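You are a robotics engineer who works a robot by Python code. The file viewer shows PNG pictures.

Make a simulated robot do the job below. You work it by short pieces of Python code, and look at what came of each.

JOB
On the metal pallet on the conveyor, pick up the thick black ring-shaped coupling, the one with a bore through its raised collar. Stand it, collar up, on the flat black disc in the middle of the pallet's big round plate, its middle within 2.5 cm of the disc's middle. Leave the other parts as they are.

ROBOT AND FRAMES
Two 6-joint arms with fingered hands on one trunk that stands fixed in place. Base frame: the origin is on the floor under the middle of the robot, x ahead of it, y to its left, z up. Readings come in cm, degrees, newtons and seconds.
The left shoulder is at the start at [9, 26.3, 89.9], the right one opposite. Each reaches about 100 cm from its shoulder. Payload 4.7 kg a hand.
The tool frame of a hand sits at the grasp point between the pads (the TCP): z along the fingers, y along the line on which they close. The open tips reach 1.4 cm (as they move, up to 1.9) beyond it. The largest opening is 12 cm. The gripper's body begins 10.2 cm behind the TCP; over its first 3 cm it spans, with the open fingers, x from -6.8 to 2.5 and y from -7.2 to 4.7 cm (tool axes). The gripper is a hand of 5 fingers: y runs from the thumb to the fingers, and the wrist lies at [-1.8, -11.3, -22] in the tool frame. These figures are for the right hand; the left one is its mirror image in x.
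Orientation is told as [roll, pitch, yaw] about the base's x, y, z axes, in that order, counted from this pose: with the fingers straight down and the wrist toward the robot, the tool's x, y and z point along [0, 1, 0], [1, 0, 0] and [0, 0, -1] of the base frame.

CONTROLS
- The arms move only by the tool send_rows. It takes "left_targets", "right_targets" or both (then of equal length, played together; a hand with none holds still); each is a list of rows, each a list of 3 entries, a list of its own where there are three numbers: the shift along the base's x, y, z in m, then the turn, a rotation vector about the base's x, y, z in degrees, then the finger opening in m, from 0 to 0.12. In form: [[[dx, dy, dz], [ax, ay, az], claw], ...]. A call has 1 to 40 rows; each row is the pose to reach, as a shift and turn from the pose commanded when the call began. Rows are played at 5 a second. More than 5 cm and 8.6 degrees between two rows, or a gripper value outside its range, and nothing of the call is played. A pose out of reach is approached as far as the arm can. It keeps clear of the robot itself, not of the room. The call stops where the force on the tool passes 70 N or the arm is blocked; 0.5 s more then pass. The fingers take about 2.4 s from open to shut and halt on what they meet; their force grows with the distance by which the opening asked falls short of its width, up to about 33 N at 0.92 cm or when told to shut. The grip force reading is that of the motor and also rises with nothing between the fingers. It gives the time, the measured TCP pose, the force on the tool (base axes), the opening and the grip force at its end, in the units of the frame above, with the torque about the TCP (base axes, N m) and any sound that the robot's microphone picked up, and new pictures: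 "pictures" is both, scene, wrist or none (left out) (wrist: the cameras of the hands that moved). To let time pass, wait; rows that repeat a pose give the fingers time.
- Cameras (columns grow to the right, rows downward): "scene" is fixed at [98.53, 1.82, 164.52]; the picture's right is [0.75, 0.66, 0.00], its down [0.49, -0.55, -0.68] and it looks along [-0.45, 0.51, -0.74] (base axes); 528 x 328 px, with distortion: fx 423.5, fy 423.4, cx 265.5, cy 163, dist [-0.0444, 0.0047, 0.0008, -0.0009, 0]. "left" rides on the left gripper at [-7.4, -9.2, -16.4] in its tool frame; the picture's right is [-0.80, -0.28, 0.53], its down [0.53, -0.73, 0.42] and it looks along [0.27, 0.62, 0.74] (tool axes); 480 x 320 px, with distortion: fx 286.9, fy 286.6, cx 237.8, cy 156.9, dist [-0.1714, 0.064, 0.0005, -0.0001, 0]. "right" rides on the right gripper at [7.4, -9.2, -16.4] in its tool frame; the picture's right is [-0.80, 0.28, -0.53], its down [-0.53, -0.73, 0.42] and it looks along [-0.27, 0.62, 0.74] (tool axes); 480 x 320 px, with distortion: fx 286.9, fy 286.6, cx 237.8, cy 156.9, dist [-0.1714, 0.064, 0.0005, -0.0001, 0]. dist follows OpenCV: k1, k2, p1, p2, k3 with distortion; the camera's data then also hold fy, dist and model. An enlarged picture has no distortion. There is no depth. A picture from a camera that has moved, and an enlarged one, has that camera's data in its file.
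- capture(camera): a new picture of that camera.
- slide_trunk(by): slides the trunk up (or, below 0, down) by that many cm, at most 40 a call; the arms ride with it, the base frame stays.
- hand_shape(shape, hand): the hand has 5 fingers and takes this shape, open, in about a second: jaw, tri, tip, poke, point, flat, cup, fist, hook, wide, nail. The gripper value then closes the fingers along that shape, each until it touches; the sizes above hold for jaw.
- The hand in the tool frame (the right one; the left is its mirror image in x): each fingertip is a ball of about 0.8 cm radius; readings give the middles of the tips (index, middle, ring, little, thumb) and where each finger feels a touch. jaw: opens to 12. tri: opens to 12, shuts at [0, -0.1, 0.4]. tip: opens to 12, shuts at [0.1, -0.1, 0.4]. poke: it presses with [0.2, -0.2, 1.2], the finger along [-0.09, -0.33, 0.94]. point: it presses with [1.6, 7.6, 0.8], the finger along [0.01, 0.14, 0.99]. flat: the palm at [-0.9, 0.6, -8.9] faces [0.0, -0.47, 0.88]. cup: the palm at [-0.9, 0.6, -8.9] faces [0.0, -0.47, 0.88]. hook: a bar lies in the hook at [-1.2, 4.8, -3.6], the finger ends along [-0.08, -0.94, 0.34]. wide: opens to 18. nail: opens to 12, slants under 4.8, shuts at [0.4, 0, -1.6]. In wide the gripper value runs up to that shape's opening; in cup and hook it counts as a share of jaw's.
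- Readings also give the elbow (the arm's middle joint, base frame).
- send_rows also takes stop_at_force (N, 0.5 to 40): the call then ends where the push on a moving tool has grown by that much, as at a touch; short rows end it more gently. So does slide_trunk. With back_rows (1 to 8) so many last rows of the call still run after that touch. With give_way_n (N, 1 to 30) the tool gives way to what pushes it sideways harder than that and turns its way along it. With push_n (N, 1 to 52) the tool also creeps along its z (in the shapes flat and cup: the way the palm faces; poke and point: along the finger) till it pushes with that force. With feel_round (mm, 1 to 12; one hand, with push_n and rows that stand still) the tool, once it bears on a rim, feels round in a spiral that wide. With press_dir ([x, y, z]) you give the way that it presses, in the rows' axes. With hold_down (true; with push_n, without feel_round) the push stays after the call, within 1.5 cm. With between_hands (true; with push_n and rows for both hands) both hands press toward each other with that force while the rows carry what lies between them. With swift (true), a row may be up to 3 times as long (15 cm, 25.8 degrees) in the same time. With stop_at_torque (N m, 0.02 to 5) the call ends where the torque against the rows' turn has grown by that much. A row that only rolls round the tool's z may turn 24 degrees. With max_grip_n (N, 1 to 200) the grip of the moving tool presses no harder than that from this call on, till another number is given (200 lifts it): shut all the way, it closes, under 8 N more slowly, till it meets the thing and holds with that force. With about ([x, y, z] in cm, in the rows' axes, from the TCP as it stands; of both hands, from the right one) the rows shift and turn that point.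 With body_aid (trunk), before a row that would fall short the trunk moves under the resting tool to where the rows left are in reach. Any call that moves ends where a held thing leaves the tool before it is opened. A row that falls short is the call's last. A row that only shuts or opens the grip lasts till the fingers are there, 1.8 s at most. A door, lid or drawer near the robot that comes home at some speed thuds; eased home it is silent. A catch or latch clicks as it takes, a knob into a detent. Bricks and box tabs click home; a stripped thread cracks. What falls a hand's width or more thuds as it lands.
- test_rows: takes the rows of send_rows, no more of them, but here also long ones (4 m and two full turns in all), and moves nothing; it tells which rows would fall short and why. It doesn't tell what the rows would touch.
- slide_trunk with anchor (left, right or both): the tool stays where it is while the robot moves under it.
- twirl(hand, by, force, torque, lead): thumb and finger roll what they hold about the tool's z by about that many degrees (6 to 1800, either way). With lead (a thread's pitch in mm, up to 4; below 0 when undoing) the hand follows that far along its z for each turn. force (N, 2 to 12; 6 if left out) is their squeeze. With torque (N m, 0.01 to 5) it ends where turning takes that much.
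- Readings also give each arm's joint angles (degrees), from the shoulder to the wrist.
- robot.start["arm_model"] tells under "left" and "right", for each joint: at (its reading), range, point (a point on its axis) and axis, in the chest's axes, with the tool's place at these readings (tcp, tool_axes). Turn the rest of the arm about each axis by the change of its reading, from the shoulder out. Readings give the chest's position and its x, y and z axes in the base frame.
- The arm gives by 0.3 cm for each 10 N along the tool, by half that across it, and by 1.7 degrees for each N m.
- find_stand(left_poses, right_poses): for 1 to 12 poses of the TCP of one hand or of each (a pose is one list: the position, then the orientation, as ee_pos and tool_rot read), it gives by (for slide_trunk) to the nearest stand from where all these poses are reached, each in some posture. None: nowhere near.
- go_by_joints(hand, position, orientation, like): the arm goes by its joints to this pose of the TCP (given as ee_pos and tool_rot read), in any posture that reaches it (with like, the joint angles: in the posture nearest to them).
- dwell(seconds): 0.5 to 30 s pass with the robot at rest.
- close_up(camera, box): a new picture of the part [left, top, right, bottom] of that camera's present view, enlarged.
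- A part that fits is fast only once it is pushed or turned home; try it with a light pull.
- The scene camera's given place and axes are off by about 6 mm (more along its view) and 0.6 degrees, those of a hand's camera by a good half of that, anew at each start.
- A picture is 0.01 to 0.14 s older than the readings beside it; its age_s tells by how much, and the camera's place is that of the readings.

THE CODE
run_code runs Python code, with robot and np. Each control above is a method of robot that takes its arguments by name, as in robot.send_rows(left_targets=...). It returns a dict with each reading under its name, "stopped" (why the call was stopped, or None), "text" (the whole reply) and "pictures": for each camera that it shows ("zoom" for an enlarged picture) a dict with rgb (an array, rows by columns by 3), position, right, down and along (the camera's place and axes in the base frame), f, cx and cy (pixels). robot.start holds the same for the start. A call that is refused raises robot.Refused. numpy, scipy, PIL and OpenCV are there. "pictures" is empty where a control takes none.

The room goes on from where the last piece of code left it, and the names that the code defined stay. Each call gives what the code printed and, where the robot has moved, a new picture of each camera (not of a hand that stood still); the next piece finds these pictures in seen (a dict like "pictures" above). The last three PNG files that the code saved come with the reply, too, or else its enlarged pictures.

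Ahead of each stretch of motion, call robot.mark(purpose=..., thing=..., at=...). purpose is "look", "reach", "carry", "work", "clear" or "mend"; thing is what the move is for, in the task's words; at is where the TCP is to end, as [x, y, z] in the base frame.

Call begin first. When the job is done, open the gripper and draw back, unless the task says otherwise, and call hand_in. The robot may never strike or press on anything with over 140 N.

Request:
begin()

```text
The code runs in /workdir/runs/start0.
clock: 0.0
left_ee_pos: [35.84, 55.25, 111.11]
left_tool_rot: [0.0, 0.2, 0.0]
left_wrist_force: [-0.1, -0.2, -0.3]
left_ft_torque: [-0.04, -0.01, 0.01]
left_gripper_width: 11.96
left_grip_force: 0.1
left_shape: jaw
left_fingertips: [[-0.74, 6.85, 0.39], [1.31, 6.77, 0.47], [3.31, 6.92, -0.03], [5.07, 6.76, -2.2], [-0.01, -6.8, 0.29]]
left_joint angles: [61.7, 110.1, 0.0, 97.0, 110.2, -110.5, 23.4]
left_elbow: [8.93, 65.8, 106.1]
right_ee_pos: [70.24, 9.96, 112.42]
right_tool_rot: [0.1, 0.1, 0.1]
right_wrist_force: [0.0, 0.2, 0.4]
right_ft_torque: [-0.01, 0.01, -0.04]
right_gripper_width: 11.95
right_grip_force: 0.0
right_shape: jaw
right_fingertips: [[0.69, 6.82, 0.38], [-1.28, 6.79, 0.55], [-3.31, 6.83, 0.0], [-5.03, 6.7, -2.2], [0.08, -6.93, 0.28]]
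right_joint angles: [118.9, 1.3, 0.0, 37.4, 11.7, -114.1, 31.4]
right_elbow: [43.28, -7.75, 110.2]
trunk travel left (down, up): [-36.4, 57.6]
chest position: [0.35, 0.22, 88.73]
chest axes: [[1.0, 0.0004, -0.0034], [-0.0004, 1.0, -0.003], [0.0034, 0.003, 1.0]]
at 0 s; pictures: scene, right, left
```

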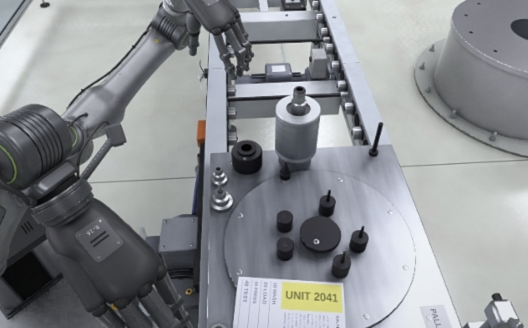

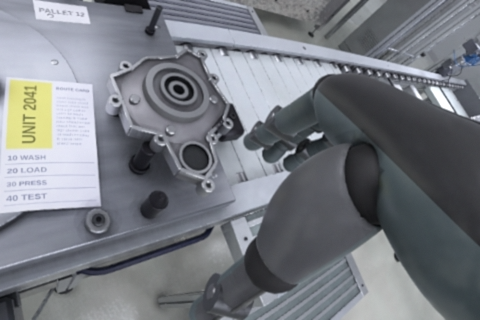

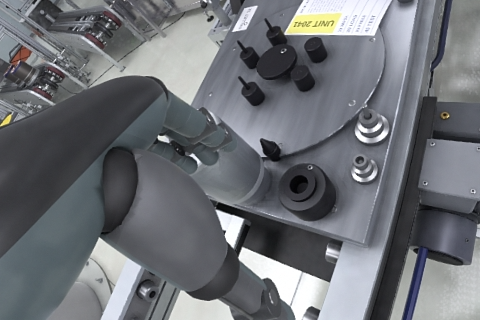

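```python
import json
print(robot.start.keys())
for k,v in robot.start['pictures'].items():
    print(k,{a:b for a,b in v.items() if a!='rgb'})
print(robot.start['arm_model'])
z1=robot.close_up(camera='scene',box=[195,80,395,290])
z2=robot.close_up(camera='left',box=[230,110,410,240])
z3=robot.close_up(camera='left',box=[215,0,395,130])
print({a:b for a,b in z1['pictures']['zoom'].items() if a!='rgb'}, z1['pictures']['zoom']['rgb'].shape)
```

```text
dict_keys(['stopped', 'text', 'clock', 'left_ee_pos', 'left_tool_rot', 'left_wrist_force', 'left_ft_torque', 'left_gripper_width', 'left_grip_force', 'left_shape', 'left_fingertips', 'left_joint angles', 'left_elbow', 'right_ee_pos', 'right_tool_rot', 'right_wrist_force', 'right_ft_torque', 'right_gripper_width', 'right_grip_force', 'right_shape', 'right_fingertips', 'right_joint angles', 'right_elbow', 'trunk travel left (down, up)', 'chest position', 'chest axes', 'pictures', 'arm_model'])
scene {'position': array([ 98.53,   1.82, 164.52]), 'right': array([0.749 , 0.6626, 0.    ]), 'down': array([ 0.4882, -0.5519, -0.6761]), 'along': array([-0.448 ,  0.5064, -0.7368]), 'f': 423.5, 'cx': 265.5, 'cy': 163.0, 'fy': 423.4, 'dist': array([-0.0444,  0.0047,  0.0008, -0.0009,  0.    ]), 'model': 'radial', 'age_s': 0.11}
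right {'position': array([ 61.06,  17.29, 128.82]), 'right': array([ 0.2807, -0.8031,  0.5256]), 'down': array([-0.7321, -0.5333, -0.4237]), 'along': array([ 0.6206, -0.2659, -0.7376]), 'f': 286.9, 'cx': 237.8, 'cy': 156.9, 'fy': 286.6, 'dist': array([-1.714e-01,  6.400e-02,  5.000e-04, -1.000e-04,  0.000e+00]), 'model': 'radial', 'age_s': 0.096}
left {'position': array([ 26.69,  47.96, 127.77]), 'right': array([-0.2817, -0.8041, -0.5236]), 'down': array([-0.7337,  0.5321, -0.4226]), 'along': array([ 0.6184,  0.2652, -0.7398]), 'f': 286.9, 'cx': 237.8, 'cy': 156.9, 'fy': 286.6, 'dist': array([-1.714e-01,  6.400e-02,  5.000e-04, -1.000e-04,  0.000e+00]), 'model': 'radial', 'age_s': 0.106}
{'left': {'at': [61.73, 110.08, 0.0, 97.0, 110.21, -110.51, 23.37], 'range': [[-66.0, 170.0], [-23.0, 147.0], [0.0, 0.0], [2.0, 144.0], [-164.0, 164.0], [-115.0, 115.0], [-172.0, 172.0]], 'point': [[6.7, 18.86, 0.11], [8.66, 26.07, 1.26], [8.08, 38.19, 5.37], [8.24, 65.61, 17.68], [13.22, 64.62, 27.36], [23.7, 56.28, 45.03], [27.02, 56.31, 40.65]], 'axis': [[0.001, -0.9545, -0.2984], [0.4707, -0.2628, 0.8422], [0.0, 0.0, 0.0], [0.8811, 0.1893, -0.4334], [-0.4728, 0.3762, -0.7969], [-0.3158, -0.9166, -0.2453], [-0.6048, -0.0047, 0.7964]], 'slides': [False, False, False, False, False, False, False], 'tcp': [35.12, 54.63, 23.03], 'tool_axes': [[0.0, 1.0, 0.0059], [1.0, 0.0, 0.0037], [0.0037, 0.0059, -1.0]]}, 'right': {'at': [118.93, 1.31, 0.0, 37.38, 11.66, -114.06, 31.39], 'range': [[-66.0, 170.0], [-23.0, 147.0], [0.0, 0.0], [2.0, 144.0], [-164.0, 164.0], [-115.0, 115.0], [-172.0, 172.0]], 'point': [[6.7, -19.39, 0.0], [8.64, -25.98, 3.15], [19.41, -20.88, 7.86], [42.96, -8.17, 21.55], [49.75, -3.12, 28.47], [58.01, 7.33, 46.19], [61.34, 7.36, 41.81]], 'axis': [[-0.001, -0.9562, 0.2927],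 [0.4866, -0.2561, -0.8353], [0.0, 0.0, 0.0], [0.2381, -0.881, 0.4089], [0.3726, 0.4716, 0.7993], [0.4144, -0.8552, 0.3114], [0.6064, 0.0043, -0.7952]], 'slides': [False, False, False, False, False, False, False], 'tcp': [69.48, 9.24, 24.23], 'tool_axes': [[-0.0003, 1.0, 0.0052], [1.0, 0.0002, 0.0057], [0.0057, 0.0052, -1.0]]}}
{'position': array([ 98.53,   1.82, 164.52]), 'right': array([0.749 , 0.6626, 0.    ]), 'down': array([ 0.4882, -0.5519, -0.6761]), 'along': array([-0.448 ,  0.5064, -0.7368]), 'f': 657.3, 'cx': 217.5, 'cy': 129.6, 'age_s': 0.11} (328, 528, 3)
at 0 s; pictures: 002_zoom.png, 003_zoom.png, 004_zoom.png
```

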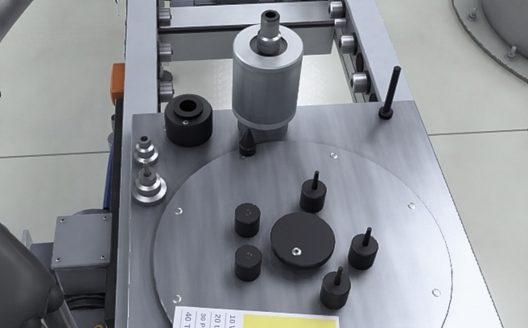

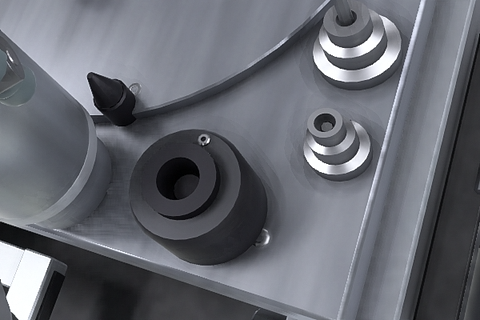

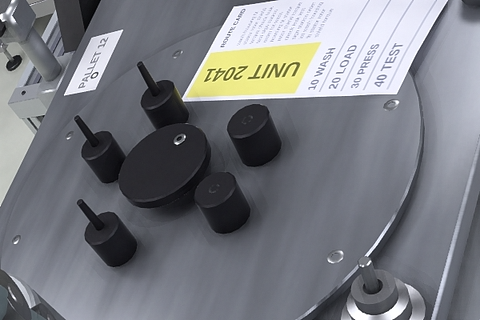

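```python
import cv2
from PIL import Image
def zoom(cam,box):
    return robot.close_up(camera=cam,box=box)['pictures']['zoom']
def save(p,name,s=2):
    im=Image.fromarray(np.asarray(p['rgb']).astype(np.uint8))
    im=im.resize((im.width*s,im.height*s),Image.LANCZOS); im.save(name)
def ray(p,u,v):
    if 'dist' in p and p.get('dist') is not None:
        K=np.array([[p['f'],0,p['cx']],[0,p.get('fy',p['f']),p['cy']],[0,0,1]])
        x,y=cv2.undistortPoints(np.array([[[u,v]]],float),K,np.array(p['dist']))[0,0]
    else:
        x=(u-p['cx'])/p['f'];y=(v-p['cy'])/p['f']
    d=np.array(p['along'])+x*np.array(p['right'])+y*np.array(p['down'])
    return np.array(p['position'],float),d/np.linalg.norm(d)
def proj(p,X):
    X=np.atleast_2d(np.array(X,float))-p['position']
    c=np.stack([X@p['right'],X@p['down'],X@p['along']],1)
    if 'dist' in p and p.get('dist') is not None:
        K=np.array([[p['f'],0,p['cx']],[0,p.get('fy',p['f']),p['cy']],[0,0,1]])
        return cv2.projectPoints(c,np.zeros(3),np.zeros(3),K,np.array(p['dist']))[0][:,0]
    return np.stack([p['cx']+p['f']*c[:,0]/c[:,2],p['cy']+p['f']*c[:,1]/c[:,2]],1)
def tri(*rays):
    A=np.zeros((3,3));b=np.zeros(3)
    for o,d in rays:
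        M=np.eye(3)-np.outer(d,d);A+=M;b+=M@o
    X=np.linalg.solve(A,b)
    return X,[float(np.linalg.norm(np.cross(X-o,d))) for o,d in rays]
def onz(p,u,v,z):
    o,d=ray(p,u,v);return o+d*(z-o[2])/d[2]
sc=zoom('scene',[205,130,305,215]); sd=zoom('scene',[265,185,375,285])
lc=zoom('left',[265,150,350,230]); ld=zoom('left',[230,15,335,110])
save(sc,'sc.png');save(lc,'lc.png');save(sd,'sd.png')
```

```text
at 0 s; pictures: sc.png, lc.png, sd.png
```

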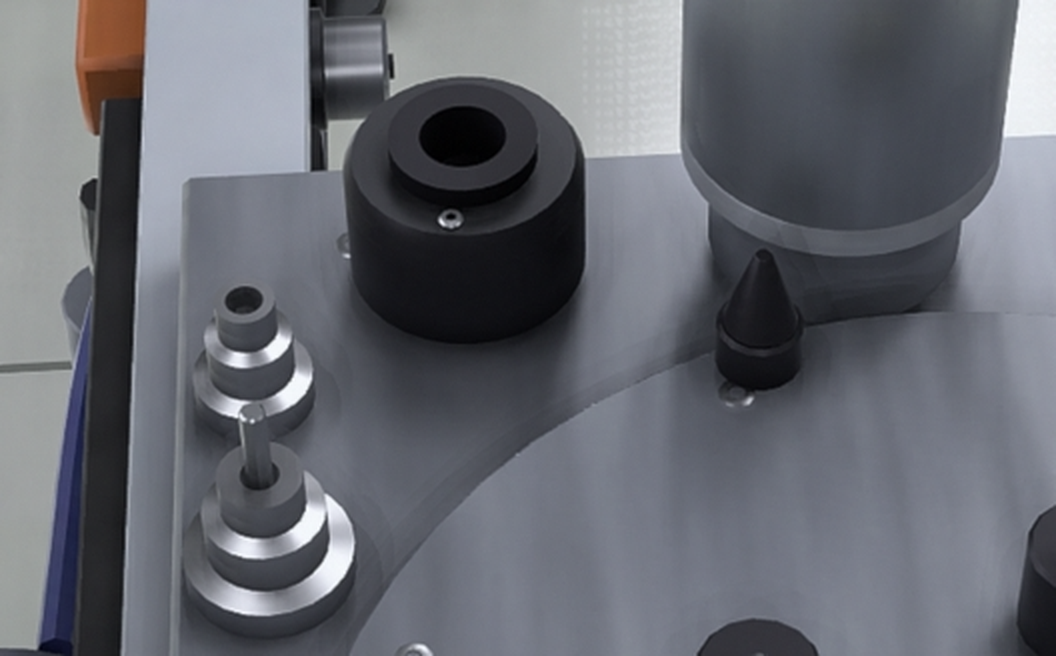

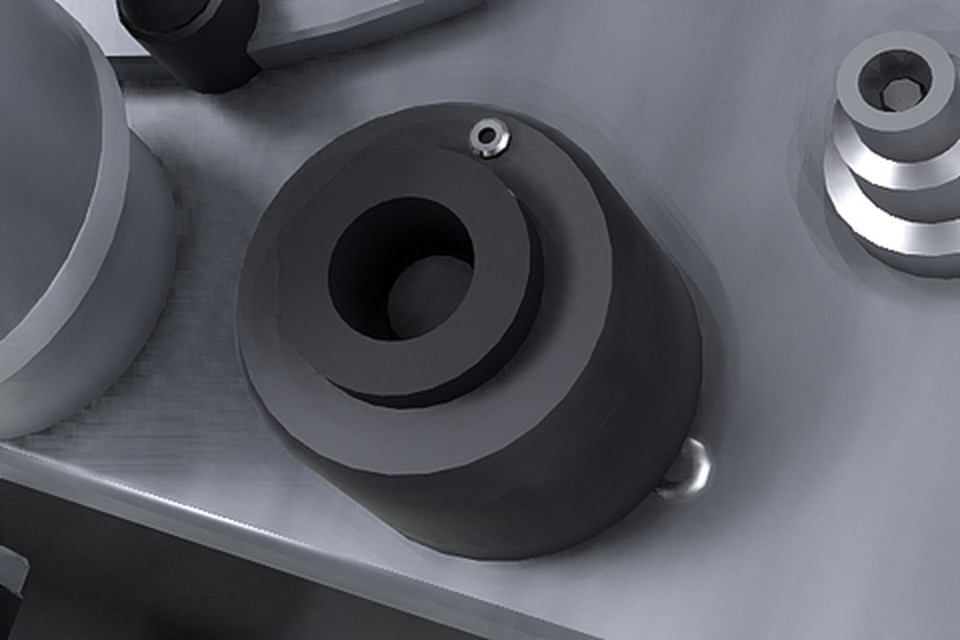

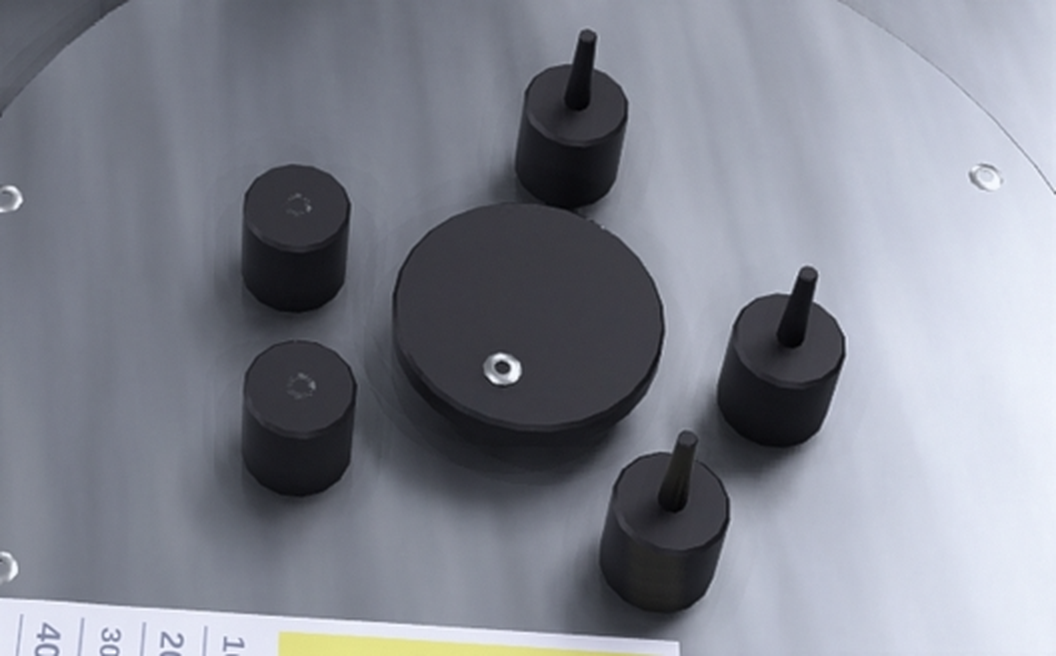

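```python
st=zoom('scene',[240,75,360,190]); lt=zoom('left',[140,80,320,230])
save(ld,'ld.png');save(st,'st.png');save(lt,'lt.png')
```

```text
at 0 s; pictures: ld.png, st.png, lt.png
```

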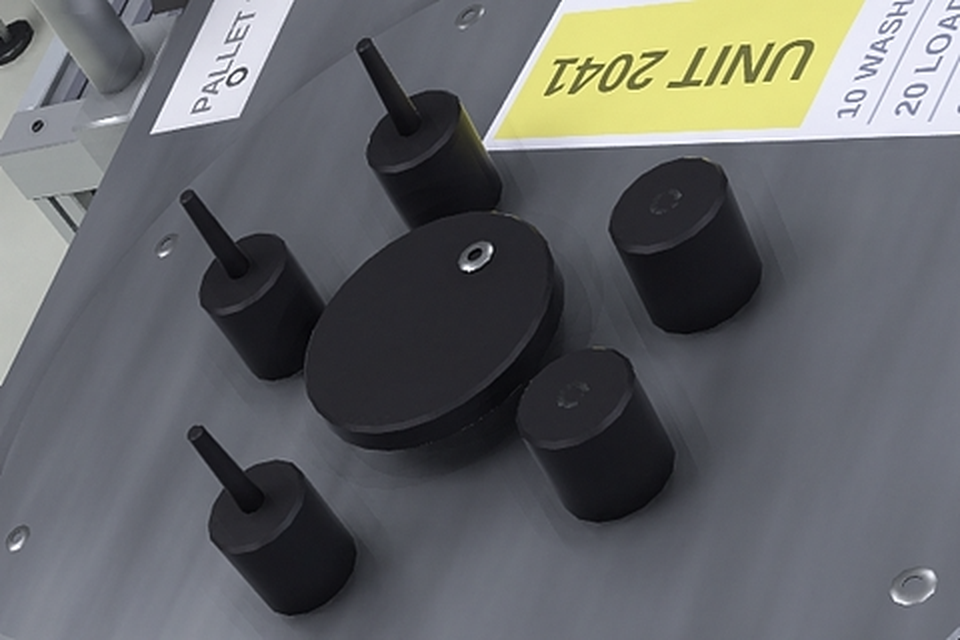

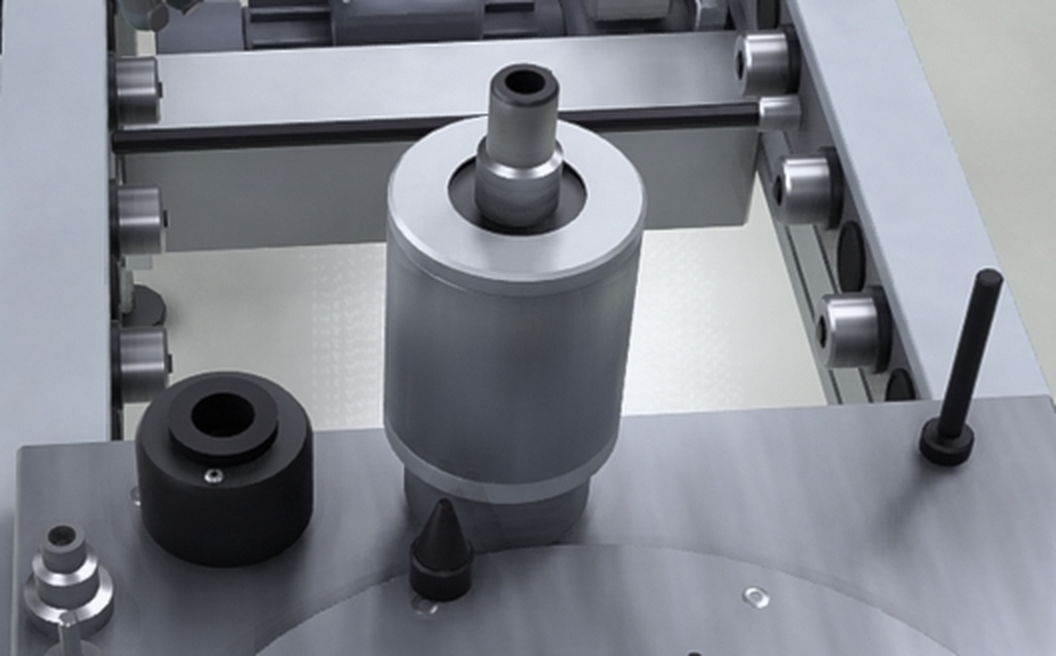

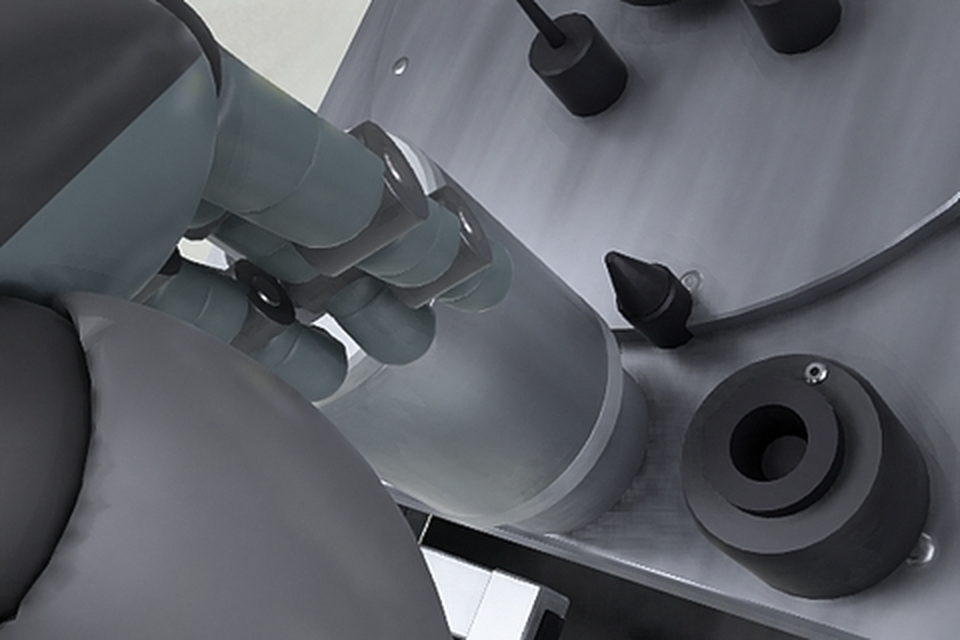

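```python
def R2(p,u,v): return ray(p,(u+.5)/2-.5,(v+.5)/2-.5)
pts={
'bore':(R2(sc,462,136),R2(lc,402,268)),
'cscrew':(R2(sc,450,217),R2(lc,488,136)),
'small hex top':(R2(sc,244,299),R2(lc,896,81)),
'conetip':(R2(sc,764,254),R2(lt,612,257)),
'dscrew':(R2(sd,502,367),R2(ld,475,255)),
'pinA':(R2(sd,587,35),R2(ld,196,432)),
'pinB':(R2(sd,808,272),R2(ld,187,195)),
'pinC':(R2(sd,687,437),R2(ld,364,44)),
'postD':(R2(sd,298,204),R2(ld,572,394)),
'postE':(R2(sd,301,385),R2(ld,666,201)),
'platescrew1':(R2(sd,985,177),R2(ld,17,538)),
'platescrew2':(R2(sd,6,198),R2(ld,913,585)),
'disc':(R2(sd,528,313),R2(ld,429,319)),
'palletscrew':(R2(sc,350,245),R2(lc,686,467)),
}
P={}
for k,v in pts.items():
    X,e=tri(*v);P[k]=X;print(k,X.round(2),np.round(e,2))
```

```text
bore [46.77 53.65 90.68] [0.29 0.29]
cscrew [48.57 51.13 90.16] [0.26 0.26]
small hex top [45.74 44.68 89.49] [0.11 0.11]
conetip [57.43 55.76 91.14] [0.29 0.29]
dscrew [75.35 43.89 89.85] [0.12 0.12]
pinA [71.12 53.73 93.99] [0.27 0.27]
pinB [81.63 50.41 94.13] [0.17 0.17]
pinC [82.12 43.1  94.16] [0.1 0.1]
postD [66.8  44.15 90.37] [0.13 0.13]
postE [71.25 38.81 90.46] [0.04 0.04]
platescrew1 [82.28 63.16 86.62] [0.3 0.3]
platescrew2 [57.34 39.87 86.34] [0.06 0.06]
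disc [74.64 46.21 89.47] [0.08 0.08]
palletscrew [43.23 51.58 84.61] [0.21 0.21]
at 0 s; pictures: none, as the robot has not moved
```

```python
from scipy.optimize import least_squares
def Z2(p,u,v,z): return onz(p,(u+.5)/2-.5,(v+.5)/2-.5,z)
def fitc(p,px,z):
    Q=np.array([Z2(p,u,v,z)[:2] for u,v in px])
    r=least_squares(lambda a:np.linalg.norm(Q-a[:2],axis=1)-a[2],[*Q.mean(0),3])
    return r.x.round(2),np.abs(r.fun).max().round(2)
# left cam
col=[(277,277),(300,352),(390,394),(470,368),(528,275),(512,195),(410,146),(330,175)]
sh=[(240,300),(265,385),(330,452),(400,473),(490,455),(580,370),(611,270),(590,180),(450,103),(330,145)]
bt=[(420,537),(510,560),(600,538),(660,485),(701,380),(695,310)]
print('collar L',fitc(lc,col,90.7))
for z in (90.0,89.8,89.6):print('shoulder L',z,fitc(lc,sh,z))
for z in (85.2,85,84.6,84.2):print('bottom L',z,fitc(lc,bt,z))
colS=[(388,138),(462,84),(537,135),(463,191),(410,175),(516,174)]
print('collar S',fitc(sc,colS,90.7))
shS=[(353,150),(460,78),(574,145),(470,232),(380,200),(550,200)]
for z in (90.0,89.8,89.6):print('shoulder S',z,fitc(sc,shS,z))
btS=[(360,290),(400,327),(465,342),(530,327),(575,285)]
for z in (85.2,85,84.6,84.2):print('bottom S',z,fitc(sc,btS,z))
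dS=[(395,310),(430,232),(520,203),(610,232),(662,315),(620,398),(535,424),(440,398)]
dL=[(305,375),(330,422),(380,430),(470,395),(540,315),(552,260),(490,212),(410,232),(340,295)]
for z in (89.5,89.8): print('disc',z,fitc(sd,dS,z),fitc(ld,dL,z))
# tall cylinder
cyS=[(392,190),(430,134),(600,134),(641,190),(600,254),(517,277),(430,252)]
for z in (98,100,102,104): print('cyl top',z,fitc(st,cyS,z), Z2(st,524,80,z+5).round(1))
cb=[(407,500),(420,520),(560,528),(588,495),(520,545)]
print('cyl foot',fitc(st,cb,84.8))
print('cyl foot L',fitc(lt,[(647,410),(635,470),(600,510),(555,535)],84.8))
for z in (87,88,89,90):
  print('cyl lower rim',z,fitc(st,[(387,450),(420,482),(500,503),(570,490),(612,455)],z),fitc(lt,[(622,360),(615,440),(575,492),(520,527)],z))
print('tall pin',Z2(st,946,448,84.8))
print('pallet corners',Z2(st,20,447,84.8),Z2(st,1050,396,84.8))
print('stepped1',Z2(sc,254,385,85.5),'stepped2',Z2(sc,270,560,85.5))
```

```text
collar L (array([46.97, 53.95,  2.49]), np.float64(0.04))
shoulder L 90.0 (array([46.87, 53.85,  3.67]), np.float64(0.08))
shoulder L 89.8 (array([46.97, 53.89,  3.69]), np.float64(0.08))
shoulder L 89.6 (array([47.08, 53.92,  3.71]), np.float64(0.08))
bottom L 85.2 (array([46.55, 53.82,  3.84]), np.float64(0.04))
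bottom L 85 (array([46.65, 53.84,  3.85]), np.float64(0.04))
bottom L 84.6 (array([46.83, 53.9 ,  3.89]), np.float64(0.04))
bottom L 84.2 (array([47.02, 53.95,  3.93]), np.float64(0.04))
collar S (array([46.78, 53.32,  2.37]), np.float64(0.03))
shoulder S 90.0 (array([46.83, 53.33,  3.45]), np.float64(0.12))
shoulder S 89.8 (array([46.69, 53.47,  3.46]), np.float64(0.12))
shoulder S 89.6 (array([46.55, 53.6 ,  3.47]), np.float64(0.12))
bottom S 85.2 (array([46.8 , 53.25,  3.79]), np.float64(0.01))
bottom S 85 (array([46.67, 53.38,  3.8 ]), np.float64(0.01))
bottom S 84.6 (array([46.41, 53.64,  3.82]), np.float64(0.01))
bottom S 84.2 (array([46.15, 53.9 ,  3.84]), np.float64(0.01))
disc 89.5 (array([74.54, 46.16,  4.24]), np.float64(0.15)) (array([74.77, 46.42,  4.36]), np.float64(0.17))
disc 89.8 (array([74.64, 45.98,  4.23]), np.float64(0.15)) (array([74.39, 46.43,  4.33]), np.float64(0.17))
cyl top 98 (array([52.06, 66.26,  5.33]), np.float64(0.17)) [ 51.4  67.2 103. ]
cyl top 100 (array([53.45, 64.33,  5.17]), np.float64(0.16)) [ 52.9  65.1 105. ]
cyl top 102 (array([54.85, 62.39,  5.01]), np.float64(0.16)) [ 54.4  62.9 107. ]
cyl top 104 (array([56.25, 60.45,  4.85]), np.float64(0.15)) [ 56.   60.8 109. ]
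cyl foot (array([54.47, 62.8 ,  4.32]), np.float64(0.07))
cyl foot L (array([56.2 , 63.52,  4.86]), np.float64(0.07))
cyl lower rim 87 (array([53.36, 64.31,  5.62]), np.float64(0.04)) (array([56.91, 64.  ,  5.61]), np.float64(0.09))
cyl lower rim 88 (array([53.95, 63.5 ,  5.55]), np.float64(0.04)) (array([56.17, 63.61,  5.47]), np.float64(0.08))
cyl lower rim 89 (array([54.53, 62.7 ,  5.48]), np.float64(0.04)) (array([55.43, 63.22,  5.34]), np.float64(0.08))
cyl lower rim 90 (array([55.11, 61.89,  5.41]), np.float64(0.04)) (array([54.69, 62.82,  5.2 ]), np.float64(0.08))
tall pin [68.93933256 77.90044281 84.8       ]
pallet corners [37.0416073  49.76728023 84.8       ] [70.78892748 84.04834345 84.8       ]
stepped1 [45.75376878 44.50286642 85.5       ] stepped2 [51.08867801 39.97075732 85.5       ]
at 0 s; pictures: none, as the robot has not moved
```

```python
from scipy.spatial.transform import Rotation as Rot
R0=np.array([[0,1,0],[1,0,0],[0,0,-1]],float).T
def E(rpy): return Rot.from_euler('xyz',rpy,degrees=True)
cur_p=np.array(robot.start['left_ee_pos']);cur_r=E(robot.start['left_tool_rot'])
def row(p,rpy,g,p0=None,r0=None):
    p0=cur_p if p0 is None else p0; r0=cur_r if r0 is None else r0
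    r=rpy if isinstance(rpy,Rot) else E(rpy)
    return [((np.array(p)-p0)/100).tolist(),(r*r0.inv()).as_rotvec(degrees=True).tolist(),float(g)]
for yawp in (-7,-25,-45):
    rows=[row([44.5,51.4,97],[20,0,-45],.11),row([46.6,53.5,87.7],[20,0,-45],.11),row([45.5,52.4,101],[20,0,-45],.11),row([60,46,102],[20,0,(-45+yawp)/2],.11),row([74.6,46.2,101],[20,0,yawp],.11),row([74.6,46.2,92.5],[20,0,yawp],.11),row([73,43,108],[20,0,yawp],.11)]
    print(yawp,robot.test_rows(left_targets=rows)['text'])
rr=zoom('right',[0,60,140,250]); ss=zoom('scene',[205,240,375,328]); ll=zoom('left',[270,0,420,110])
save(rr,'rr.png');save(ss,'ss.png');save(ll,'ll.png')
```

```text
-7 left hand would fall short: row 1, 2, 3, 4, 5, 6, 7 (row 1: the arm can't take that pose from this posture; short by 16.7 cm and 48.0 degrees; the last pose is in reach with the trunk moved by 25.0 cm; with body_aid the robot looks for a place from which the rows are in reach)
left fingertips at the last pose, as now bent (base frame): [[79.6, 41.6, 107.6], [79.9, 43.5, 108.2], [80.2, 45.1, 109.4], [80.1, 46.1, 112.0], [66.1, 43.9, 107.9]]
-25 left hand would fall short: row 1, 2, 3, 4, 5, 7 (row 1: the arm can't take that pose from this posture; short by 16.7 cm and 48.0 degrees; the last pose is in reach with the trunk moved by 15.0 cm; with body_aid the robot looks for a place from which the rows are in reach)
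left fingertips at the last pose, as now bent (base frame): [[78.9, 39.6, 107.6], [79.7, 41.3, 108.2], [80.5, 42.8, 109.4], [80.7, 43.7, 112.0], [66.7, 45.9, 107.9]]
-45 left hand would fall short: row 1, 2, 3, 7 (row 1: the arm can't take that pose from this posture; short by 16.7 cm and 48.0 degrees; the last pose is in reach with the trunk moved by 5.0 cm; with body_aid the robot looks for a place from which the rows are in reach)
left fingertips at the last pose, as now bent (base frame): [[77.4, 37.7, 107.6], [78.7, 39.1, 108.2], [80.0, 40.2, 109.4], [80.5, 41.0, 112.0], [68.1, 47.9, 107.9]]
at 0 s; pictures: scene, rr.png, ss.png, ll.png
```

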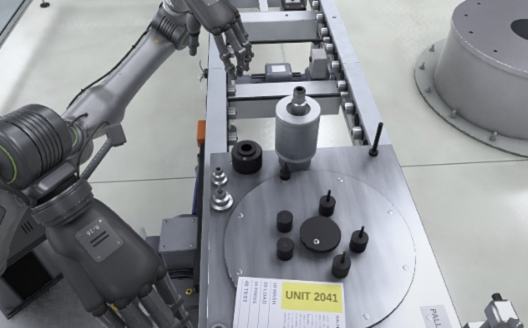

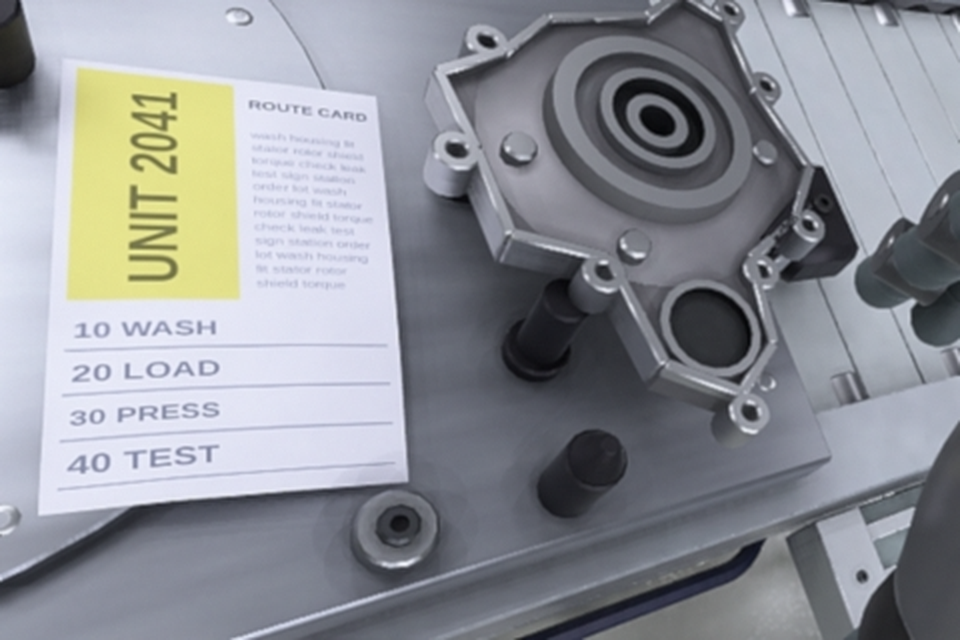

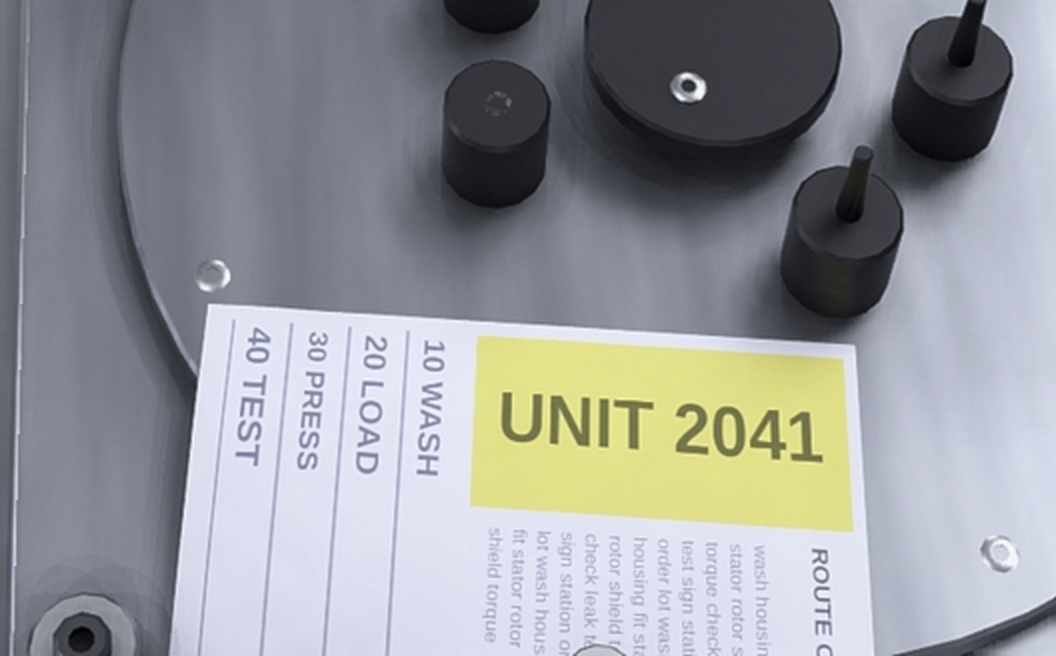

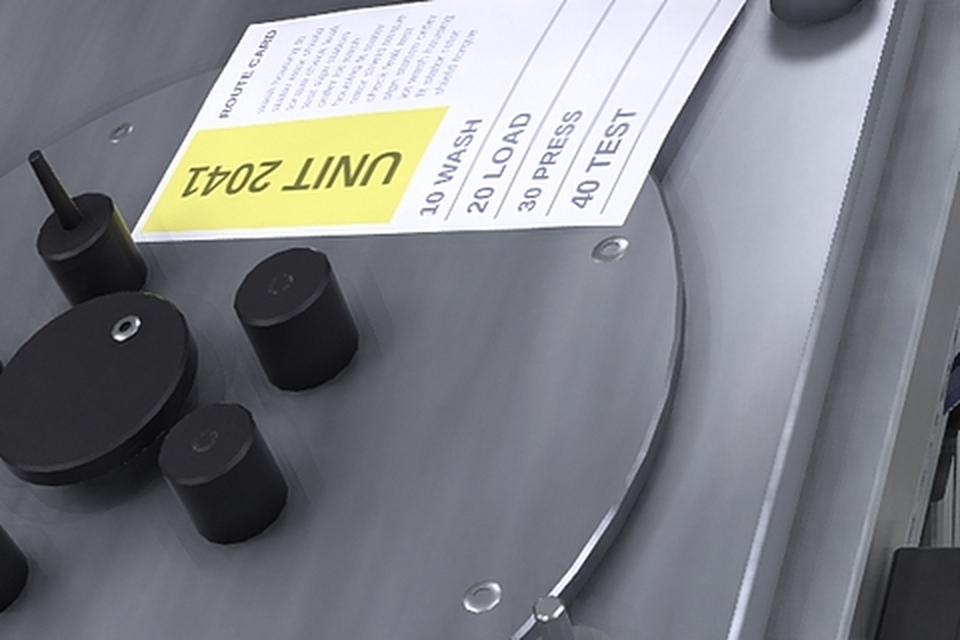

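```python
AM=robot.start['arm_model']
chest0=np.array(robot.start['chest position']);CA=np.array(robot.start['chest axes']).T
def fk(q,dz=0,side='left',full=False):
    m=AM[side];R=np.eye(3);t=np.zeros(3);pts=[]
    for i in range(7):
        a=np.array(m['axis'][i]);p=np.array(m['point'][i])
        pts.append(R@p+t)
        if np.linalg.norm(a)<.5: continue
        Ri=Rot.from_rotvec(a/np.linalg.norm(a)*np.radians(q[i]-m['at'][i])).as_matrix()
        t=R@(p-Ri@p)+t;R=R@Ri
    c=chest0+[0,0,dz]
    X=CA@(R@np.array(m['tcp'])+t)+c;RR=CA@R@np.array(m['tool_axes']).T
    if full: return X,RR,np.array([CA@p+c for p in pts])
    return X,RR
q0=np.array(AM['left']['at']);rng=np.array(AM['left']['range'])
print(fk(q0,full=True))
idx=[0,1,3,4,5,6]
def ik(p,r,qi,dz=0,side='left'):
    Rt=(r if isinstance(r,Rot) else E(r)).as_matrix()@R0
    def f(x):
        q=np.zeros(7);q[idx]=x
        X,RR=fk(q,dz,side)
        return np.r_[X-p,Rot.from_matrix(RR@Rt.T).as_rotvec(degrees=True)*.5]
    s=least_squares(f,np.array(qi)[idx],method='lm')
    q=np.zeros(7);q[idx]=s.x
    return q,np.linalg.norm(s.fun)
def margin(q): return min(min(q[i]-rng[i,0],rng[i,1]-q[i]) for i in idx)
def follow(way,dz,q=None,n=6):
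    q=q0.copy() if q is None else q
    X,RR=fk(q,dz);p=X;r=Rot.from_matrix(RR@R0.T);out=[]
    for p1,r1 in way:
        r1=E(r1);p1=np.array(p1,float);d=(r1*r.inv()).as_rotvec();mm=99
        for s in np.linspace(0,1,n+1)[1:]:
            q,e=ik(p+(p1-p)*s,Rot.from_rotvec(d*s)*r,q,dz);mm=min(mm,margin(q) if e<.1 else -99)
        out.append((q.round(0),round(mm,1)));p=p1;r=r1
    return out
for dz in (0,10,20,30,40):
  for lean,yaw in ((20,-45),(20,-25),(10,-45)):
    o=follow([([44.5,51.4,97],[lean,0,yaw]),([46.6,53.5,87.7],[lean,0,yaw]),([46,53,101],[lean,0,yaw]),([74.6,46.2,101],[lean,0,-10]),([74.6,46.2,92.5],[lean,0,-10])],dz)
    print(dz,lean,yaw,[m for _,m in o],o[1][0],o[-1][0])
```

```text
(array([ 35.52645 ,  54.933138, 111.476702]), array([[-3.79940000e-04,  1.00001258e+00,  2.97640000e-04],
       [ 1.00001770e+00,  4.11100000e-04,  2.90148000e-03],
       [ 2.90000000e-03,  3.00000000e-04, -1.00003028e+00]]), array([[  7.04283 ,  19.08301 ,  88.76064 ],
       [  9.003856,  26.297244,  89.882346],
       [  8.432982,  38.429342,  93.957958],
       [  8.623868,  65.886336, 106.185154],
       [ 13.637176,  64.927368, 115.851192],
       [ 24.18059 ,  56.64457 , 133.51058 ],
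       [ 27.485686,  56.662758, 129.119202]]))
0 20 -45 [-99, -99, -99, np.float64(-5.9), np.float64(-2.1)] [ 19. 110.   0. 111. 112. -64. -25.] [  69.   44.    0.   84.   30. -115.  -10.]
0 20 -25 [-99, -99, -99, np.float64(-25.6), np.float64(-25.7)] [ 22. 110.   0. 120.  95. -69.   7.] [-37. 173.   0.  75. 176. -28. -29.]
0 10 -45 [-99, -99, -99, np.float64(-4.3), np.float64(-0.3)] [ 16. 110.   0. 105. 123. -67. -31.] [  70.   48.    0.   79.   40. -112.   -4.]
10 20 -45 [-99, -99, -99, -99, np.float64(-27.0)] [  1. 110.   0. 118. 103. -47. -23.] [-43. 174.   0.  84. 183. -14. -35.]
10 20 -25 [-99, -99, -99, np.float64(-1.6), np.float64(1.7)] [  4. 110.   0. 127.  79. -54.  17.] [  58.   43.    0.   92.   30. -109.   -7.]
10 10 -45 [-99, -99, -99, np.float64(-25.8), np.float64(-36.3)] [ -1. 110.   0. 110. 120. -50. -35.] [-45. 171.   0.  79. 200. -23. -49.]
20 20 -45 [-99, -99, -99, -99, np.float64(7.8)] [-19. 110.   0. 122.  87. -26. -15.] [  47.   40.    0.   95.   27. -102.   -7.]
20 20 -25 [-99, -99, -99, -99, np.float64(7.8)] [-17. 110.   0. 131.  54. -38.  33.] [  47.   40.    0.   95.   27. -102.   -7.]
20 10 -45 [-99, -99, -99, -99, np.float64(10.7)] [-18. 110.   0. 115. 117. -30. -39.] [ 48.  44.   0.  90.  38. -99.  -1.]
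30 20 -45 [-99, -99, -99, -99, np.float64(15.8)] [-53. 131.   0. 120. -63. -18. 136.] [ 39.  35.   0.  94.  22. -93.  -8.]
30 20 -25 [-99, -99, -99, np.float64(-78.6), np.float64(-62.1)] [-55. 137.   0. 127. -25. -31. 120.] [-63. 181.   0.  86. -45. -10. 199.]
30 10 -45 [-99, -99, -99, np.float64(-86.8), np.float64(-107.0)] [-13.  86.   0. 116.  90. -43. -30.] [ -64.  177.    0.   82.  271.  -16. -115.]
40 20 -45 [-99, np.float64(18.2), np.float64(19.6), np.float64(20.8), np.float64(25.5)] [-14.  66.   0. 116.  64. -47. -32.] [ 32.  30.   0.  89.  17. -81. -10.]
40 20 -25 [-99, np.float64(11.7), np.float64(12.3), np.float64(15.9), np.float64(25.5)] [-13.  61.   0. 123.  41. -57.  -2.] [ 32.  30.   0.  89.  17. -81. -10.]
40 10 -45 [-99, np.float64(24.5), np.float64(25.8), np.float64(26.3), np.float64(27.6)] [-10.  67.   0. 110.  78. -52. -37.] [ 33.  34.   0.  86.  29. -80.  -7.]
at 0 s; pictures: none, as the robot has not moved
```

```python
seeds=[[-14,66,0,116,64,-47,-32],[30,60,0,100,60,-80,-20],[50,90,0,100,100,-90,0],[0,85,0,115,90,-50,-20]]
def best(p,r,dz):
    b=None
    for s in seeds:
        q,e=ik(np.array(p,float),r,s,dz)
        if e<.05 and q[1]<110 and margin(q)>0:
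            return q
    return None
for dz in (-10,-5,0,10,20,25,30,35,40):
  for lean,yaw in ((20,-45),(20,-35),(15,-45),(15,-35),(10,-40)):
    a=best([46.6,53.5,87.7],[lean,0,yaw],dz);b=best([45.5,52.5,99],[lean,0,yaw],dz);c=best([74.6,46.2,92.5],[lean,0,-10],dz)
    print(dz,lean,yaw,*[None if x is None else x.round(0)[idx] for x in (a,b,c)])
```

```text
-10 20 -45 None [  70.   90.   96.  104. -112.  -16.] None
-10 20 -35 None None None
-10 15 -45 None None None
-10 15 -35 None None None
-10 10 -40 None None None
-5 20 -45 None None None
-5 20 -35 None [ 48. 107. 105. 110. -89. -11.] None
-5 15 -45 None [ 51. 101.  99. 115. -95. -20.] None
-5 15 -35 None [ 53. 101. 102. 109. -96.  -9.] None
-5 10 -40 None [  55.   97.   97.  112. -101.  -12.] [  77.   47.   74.   38. -115.   -7.]
0 20 -45 None None [  69.   44.   84.   30. -115.  -10.]
0 20 -35 None None [  69.   44.   84.   30. -115.  -10.]
0 15 -45 None None [  70.   46.   82.   35. -114.   -7.]
0 15 -35 None None [  70.   46.   82.   35. -114.   -7.]
0 10 -40 None None [  70.   48.   79.   40. -112.   -4.]
10 20 -45 None None [  58.   43.   92.   30. -109.   -7.]
10 20 -35 None None [  58.   43.   92.   30. -109.   -7.]
10 15 -45 None None [  58.   45.   89.   35. -108.   -4.]
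10 15 -35 None None [  58.   45.   89.   35. -108.   -4.]
10 10 -40 None None [  58.   46.   87.   41. -106.   -1.]
20 20 -45 None None [  47.   40.   95.   27. -102.   -7.]
20 20 -35 None None [  47.   40.   95.   27. -102.   -7.]
20 15 -45 None None [  48.   42.   93.   33. -100.   -4.]
20 15 -35 None None [  48.   42.   93.   33. -100.   -4.]
20 10 -40 None None [ 48.  44.  90.  38. -99.  -1.]
25 20 -45 None None [ 43.  38.  95.  24. -97.  -7.]
25 20 -35 None None [ 43.  38.  95.  24. -97.  -7.]
25 15 -45 None None [ 43.  40.  93.  30. -96.  -4.]
25 15 -35 None None [ 43.  40.  93.  30. -96.  -4.]
25 10 -40 [-24. 107. 119. 100. -23. -24.] None [ 43.  42.  91.  36. -95.  -2.]
30 20 -45 [-18.  89. 123.  71. -35. -18.] None [ 39.  35.  94.  22. -93.  -8.]
30 20 -35 [-17.  86. 126.  57. -42.   1.] None [ 39.  35.  94.  22. -93.  -8.]
30 15 -45 [-16.  88. 119.  82. -38. -25.] None [ 39.  37.  92.  28. -92.  -5.]
30 15 -35 [-16.  87. 123.  67. -41.  -4.] None [ 39.  37.  92.  28. -92.  -5.]
30 10 -40 [-14.  87. 118.  84. -42. -21.] None [ 39.  39.  90.  34. -90.  -3.]
35 20 -45 [-15.  76. 120.  67. -43. -25.] None [ 35.  33.  92.  19. -87.  -9.]
35 20 -35 [-14.  74. 123.  54. -48.  -8.] None [ 35.  33.  92.  19. -87.  -9.]
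35 15 -45 [-13.  76. 117.  76. -45. -29.] None [ 35.  35.  90.  26. -86.  -7.]
35 15 -35 [-13.  75. 120.  63. -47. -11.] None [ 35.  35.  90.  26. -86.  -7.]
35 10 -40 [-12.  76. 115.  78. -48. -24.] None [ 36.  37.  88.  32. -85.  -5.]
40 20 -45 [-14.  66. 116.  64. -47. -32.] [-23.  96. 125.  68. -28. -10.] [ 32.  30.  89.  17. -81. -10.]
40 20 -35 [-14.  64. 120.  51. -50. -16.] [-20.  93. 129.  54. -37.   9.] [ 32.  30.  89.  17. -81. -10.]
40 15 -45 [-12.  67. 113.  72. -49. -35.] [-20.  95. 122.  81. -31. -20.] [ 32.  33.  88.  23. -81.  -8.]
40 15 -35 [-13.  66. 117.  59. -50. -18.] [-20.  93. 126.  65. -35.   3.] [ 32.  33.  88.  23. -81.  -8.]
40 10 -40 [-11.  67. 112.  73. -51. -29.] [-18.  93. 121.  84. -35. -17.] [ 33.  34.  86.  29. -80.  -7.]
at 0 s; pictures: none, as the robot has not moved
```

```python
seeds=[[60,50,0,100,40,-100,60],[30,60,0,100,60,-80,100],[50,90,0,100,100,-90,100],[40,40,0,110,0,-90,60]]
def best(p,r,dz):
    for s in seeds:
        q,e=ik(np.array(p,float),r,s,dz)
        if e<.05 and q[1]<110 and q[3]>0 and q[5]<0 and q[1]>-30:
            return q
    return None
f=lambda x: None if x is None else x.round(0)[idx]
for dz in (0,10,20,30):
  for lean,yaw in ((0,90),(0,105),(0,120),(-10,100),(10,100),(-20,100)):
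    a=best([46.8,53.7,87.7],[lean,0,yaw],dz);b=best([46.8,53.7,99],[lean,0,yaw],dz);c=best([74.6,46.2,92.5],[lean,0,57],dz);d=best([74.6,46.2,100],[lean,0,57],dz)
    print(dz,lean,yaw,*[f(x) for x in (a,b,c,d)])
```

```text
0 0 90 [  53.   63.  120.  223. -194.  277.] [  71.   61.  108.  -10. -171.   39.] [  75.   37.   76.   -3. -129.   39.] [  84.   38.   67.   -6. -128.   35.]
0 0 105 [  55.   59.  115.   15. -174.   83.] [  72.   57.  104.  -61. -170.    5.] [  75.   37.   76.   -3. -129.   39.] [  84.   38.   67.   -6. -128.   35.]
0 0 120 [  56.   56.  110.  -54. -177.   28.] [  72.   55.   99.  -88. -168.   -7.] [  75.   37.   76.   -3. -129.   39.] [  84.   38.   67.   -6. -128.   35.]
0 -10 100 [  52.   65.  123.  231. -195.  298.] [  70.   62.  112. -181. -188. -119.] [  71.   41.   83.    8. -127.   51.] [  81.   41.   75.    5. -127.   46.]
0 10 100 [  56.   56.  110.  -26. -173.   35.] [  72.   55.   99.  -70. -167.  -11.] [  78.   33.   68.  -15. -129.   29.] [  88.   34.   58.  -17. -127.   26.]
0 -20 100 [  49.   70.  130.   59. -157.  131.] [  67.   67.  119.   37. -168.  102.] [  67.   45.   90.   20. -122.   63.] [  77.   45.   82.   17. -124.   58.]
10 0 90 [  39.   61.  126.   43. -158.  104.] [  55.   63.  118. -139. -193.  -86.] [  64.   35.   84.   -1. -126.   44.] [  72.   37.   78.   -3. -128.   41.]
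10 0 105 [  42.   56.  121. -147. -193.  -72.] [  57.   59.  114.    6. -174.   74.] [  64.   35.   84.   -1. -126.   44.] [  72.   37.   78.   -3. -128.   41.]
10 0 120 [  44.   54.  115. -152. -187.  -64.] [  58.   56.  108.  -67. -176.   15.] [  64.   35.   84.   -1. -126.   44.] [  72.   37.   78.   -3. -128.   41.]
10 -10 100 [  38.   62.  129.   46. -157.  122.] [  54.   65.  122.  229. -194.  295.] [  60.   39.   90.   10. -123.   56.] [  68.   40.   85.    9. -126.   52.]
10 10 100 [  44.   54.  115.   14. -169.   80.] [  58.   56.  109.  -34. -173.   26.] [  67.   31.   77.  -13. -127.   34.] [  75.   33.   71.  -14. -129.   30.]
10 -20 100 [  34.   66.  136.   49. -150.  132.] [  51.   70.  129.   59. -158.  130.] [  55.   43.   96.   19. -117.   67.] [  64.   45.   92.   20. -121.   64.]
20 0 90 [  27.   54.  127.   28. -151.   99.] [  41.   61.  125.   45. -159.  104.] [  53.   32.   87.   -2. -120.   48.] [  61.   34.   85.   -1. -125.   46.]
20 0 105 [  30.   50.  122.   21. -159.  104.] [  44.   57.  120. -146. -192.  -73.] [  53.   32.   87.   -2. -120.   48.] [  61.   34.   85.   -1. -125.   46.]
20 0 120 [  32.   48.  117. -160. -196.  -65.] [  45.   54.  115. -153. -186.  -66.] [  53.   32.   87.   -2. -120.   48.] [  61.   34.   85.   -1. -125.   46.]
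20 -10 100 [  25.   54.  131.   28. -150.  114.] [  40.   62.  129.   48. -158.  122.] [  49.   36.   94.    8. -116.   58.] [  57.   38.   92.    9. -121.   56.]
20 10 100 [  32.   48.  117.   12. -161.   86.] [  45.   54.  115.   12. -170.   78.] [  57.   29.   80.  -12. -122.   39.] [  64.   31.   78.  -12. -126.   35.]
20 -20 100 [  21.   56.  137.   27. -144.  122.] [  36.   67.  135.   51. -151.  133.] [  45.   40.   99.   16. -109.   68.] [  52.   42.   97.   19. -115.   67.]
30 0 90 [  17.   45.  125.   10. -140.   90.] [  29.   55.  127.   30. -152.  100.] [  45.   28.   87.   -4. -111.   51.] [  51.   31.   87.   -2. -118.   49.]
30 0 105 [  20.   42.  120.    6. -148.   98.] [  31.   51.  122.   23. -160.  105.] [  45.   28.   87.   -4. -111.   51.] [  51.   31.   87.   -2. -118.   49.]
30 0 120 [  23.   41.  115.    7. -154.  110.] [  34.   49.  117. -158. -194.  -64.] [  45.   28.   87.   -4. -111.   51.] [  51.   31.   87.   -2. -118.   49.]
30 -10 100 [  15.   44.  128.    8. -140.  104.] [  27.   55.  131.   31. -151.  115.] [  41.   32.   93.    4. -106.   60.] [  47.   35.   94.    7. -114.   59.]
30 10 100 [  23.   41.  115.    2. -150.   84.] [  34.   49.  117.   13. -162.   86.] [  49.   25.   80.  -13. -114.   43.] [  55.   28.   80.  -12. -120.   40.]
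30 -20 100 [  10.   44.  133.    6. -133.  110.] [  22.   58.  137.   31. -145.  124.] [  36.   35.   98.   11. -100.   68.] [  42.   38.   99.   15. -107.   68.]
at 0 s; pictures: none, as the robot has not moved
```

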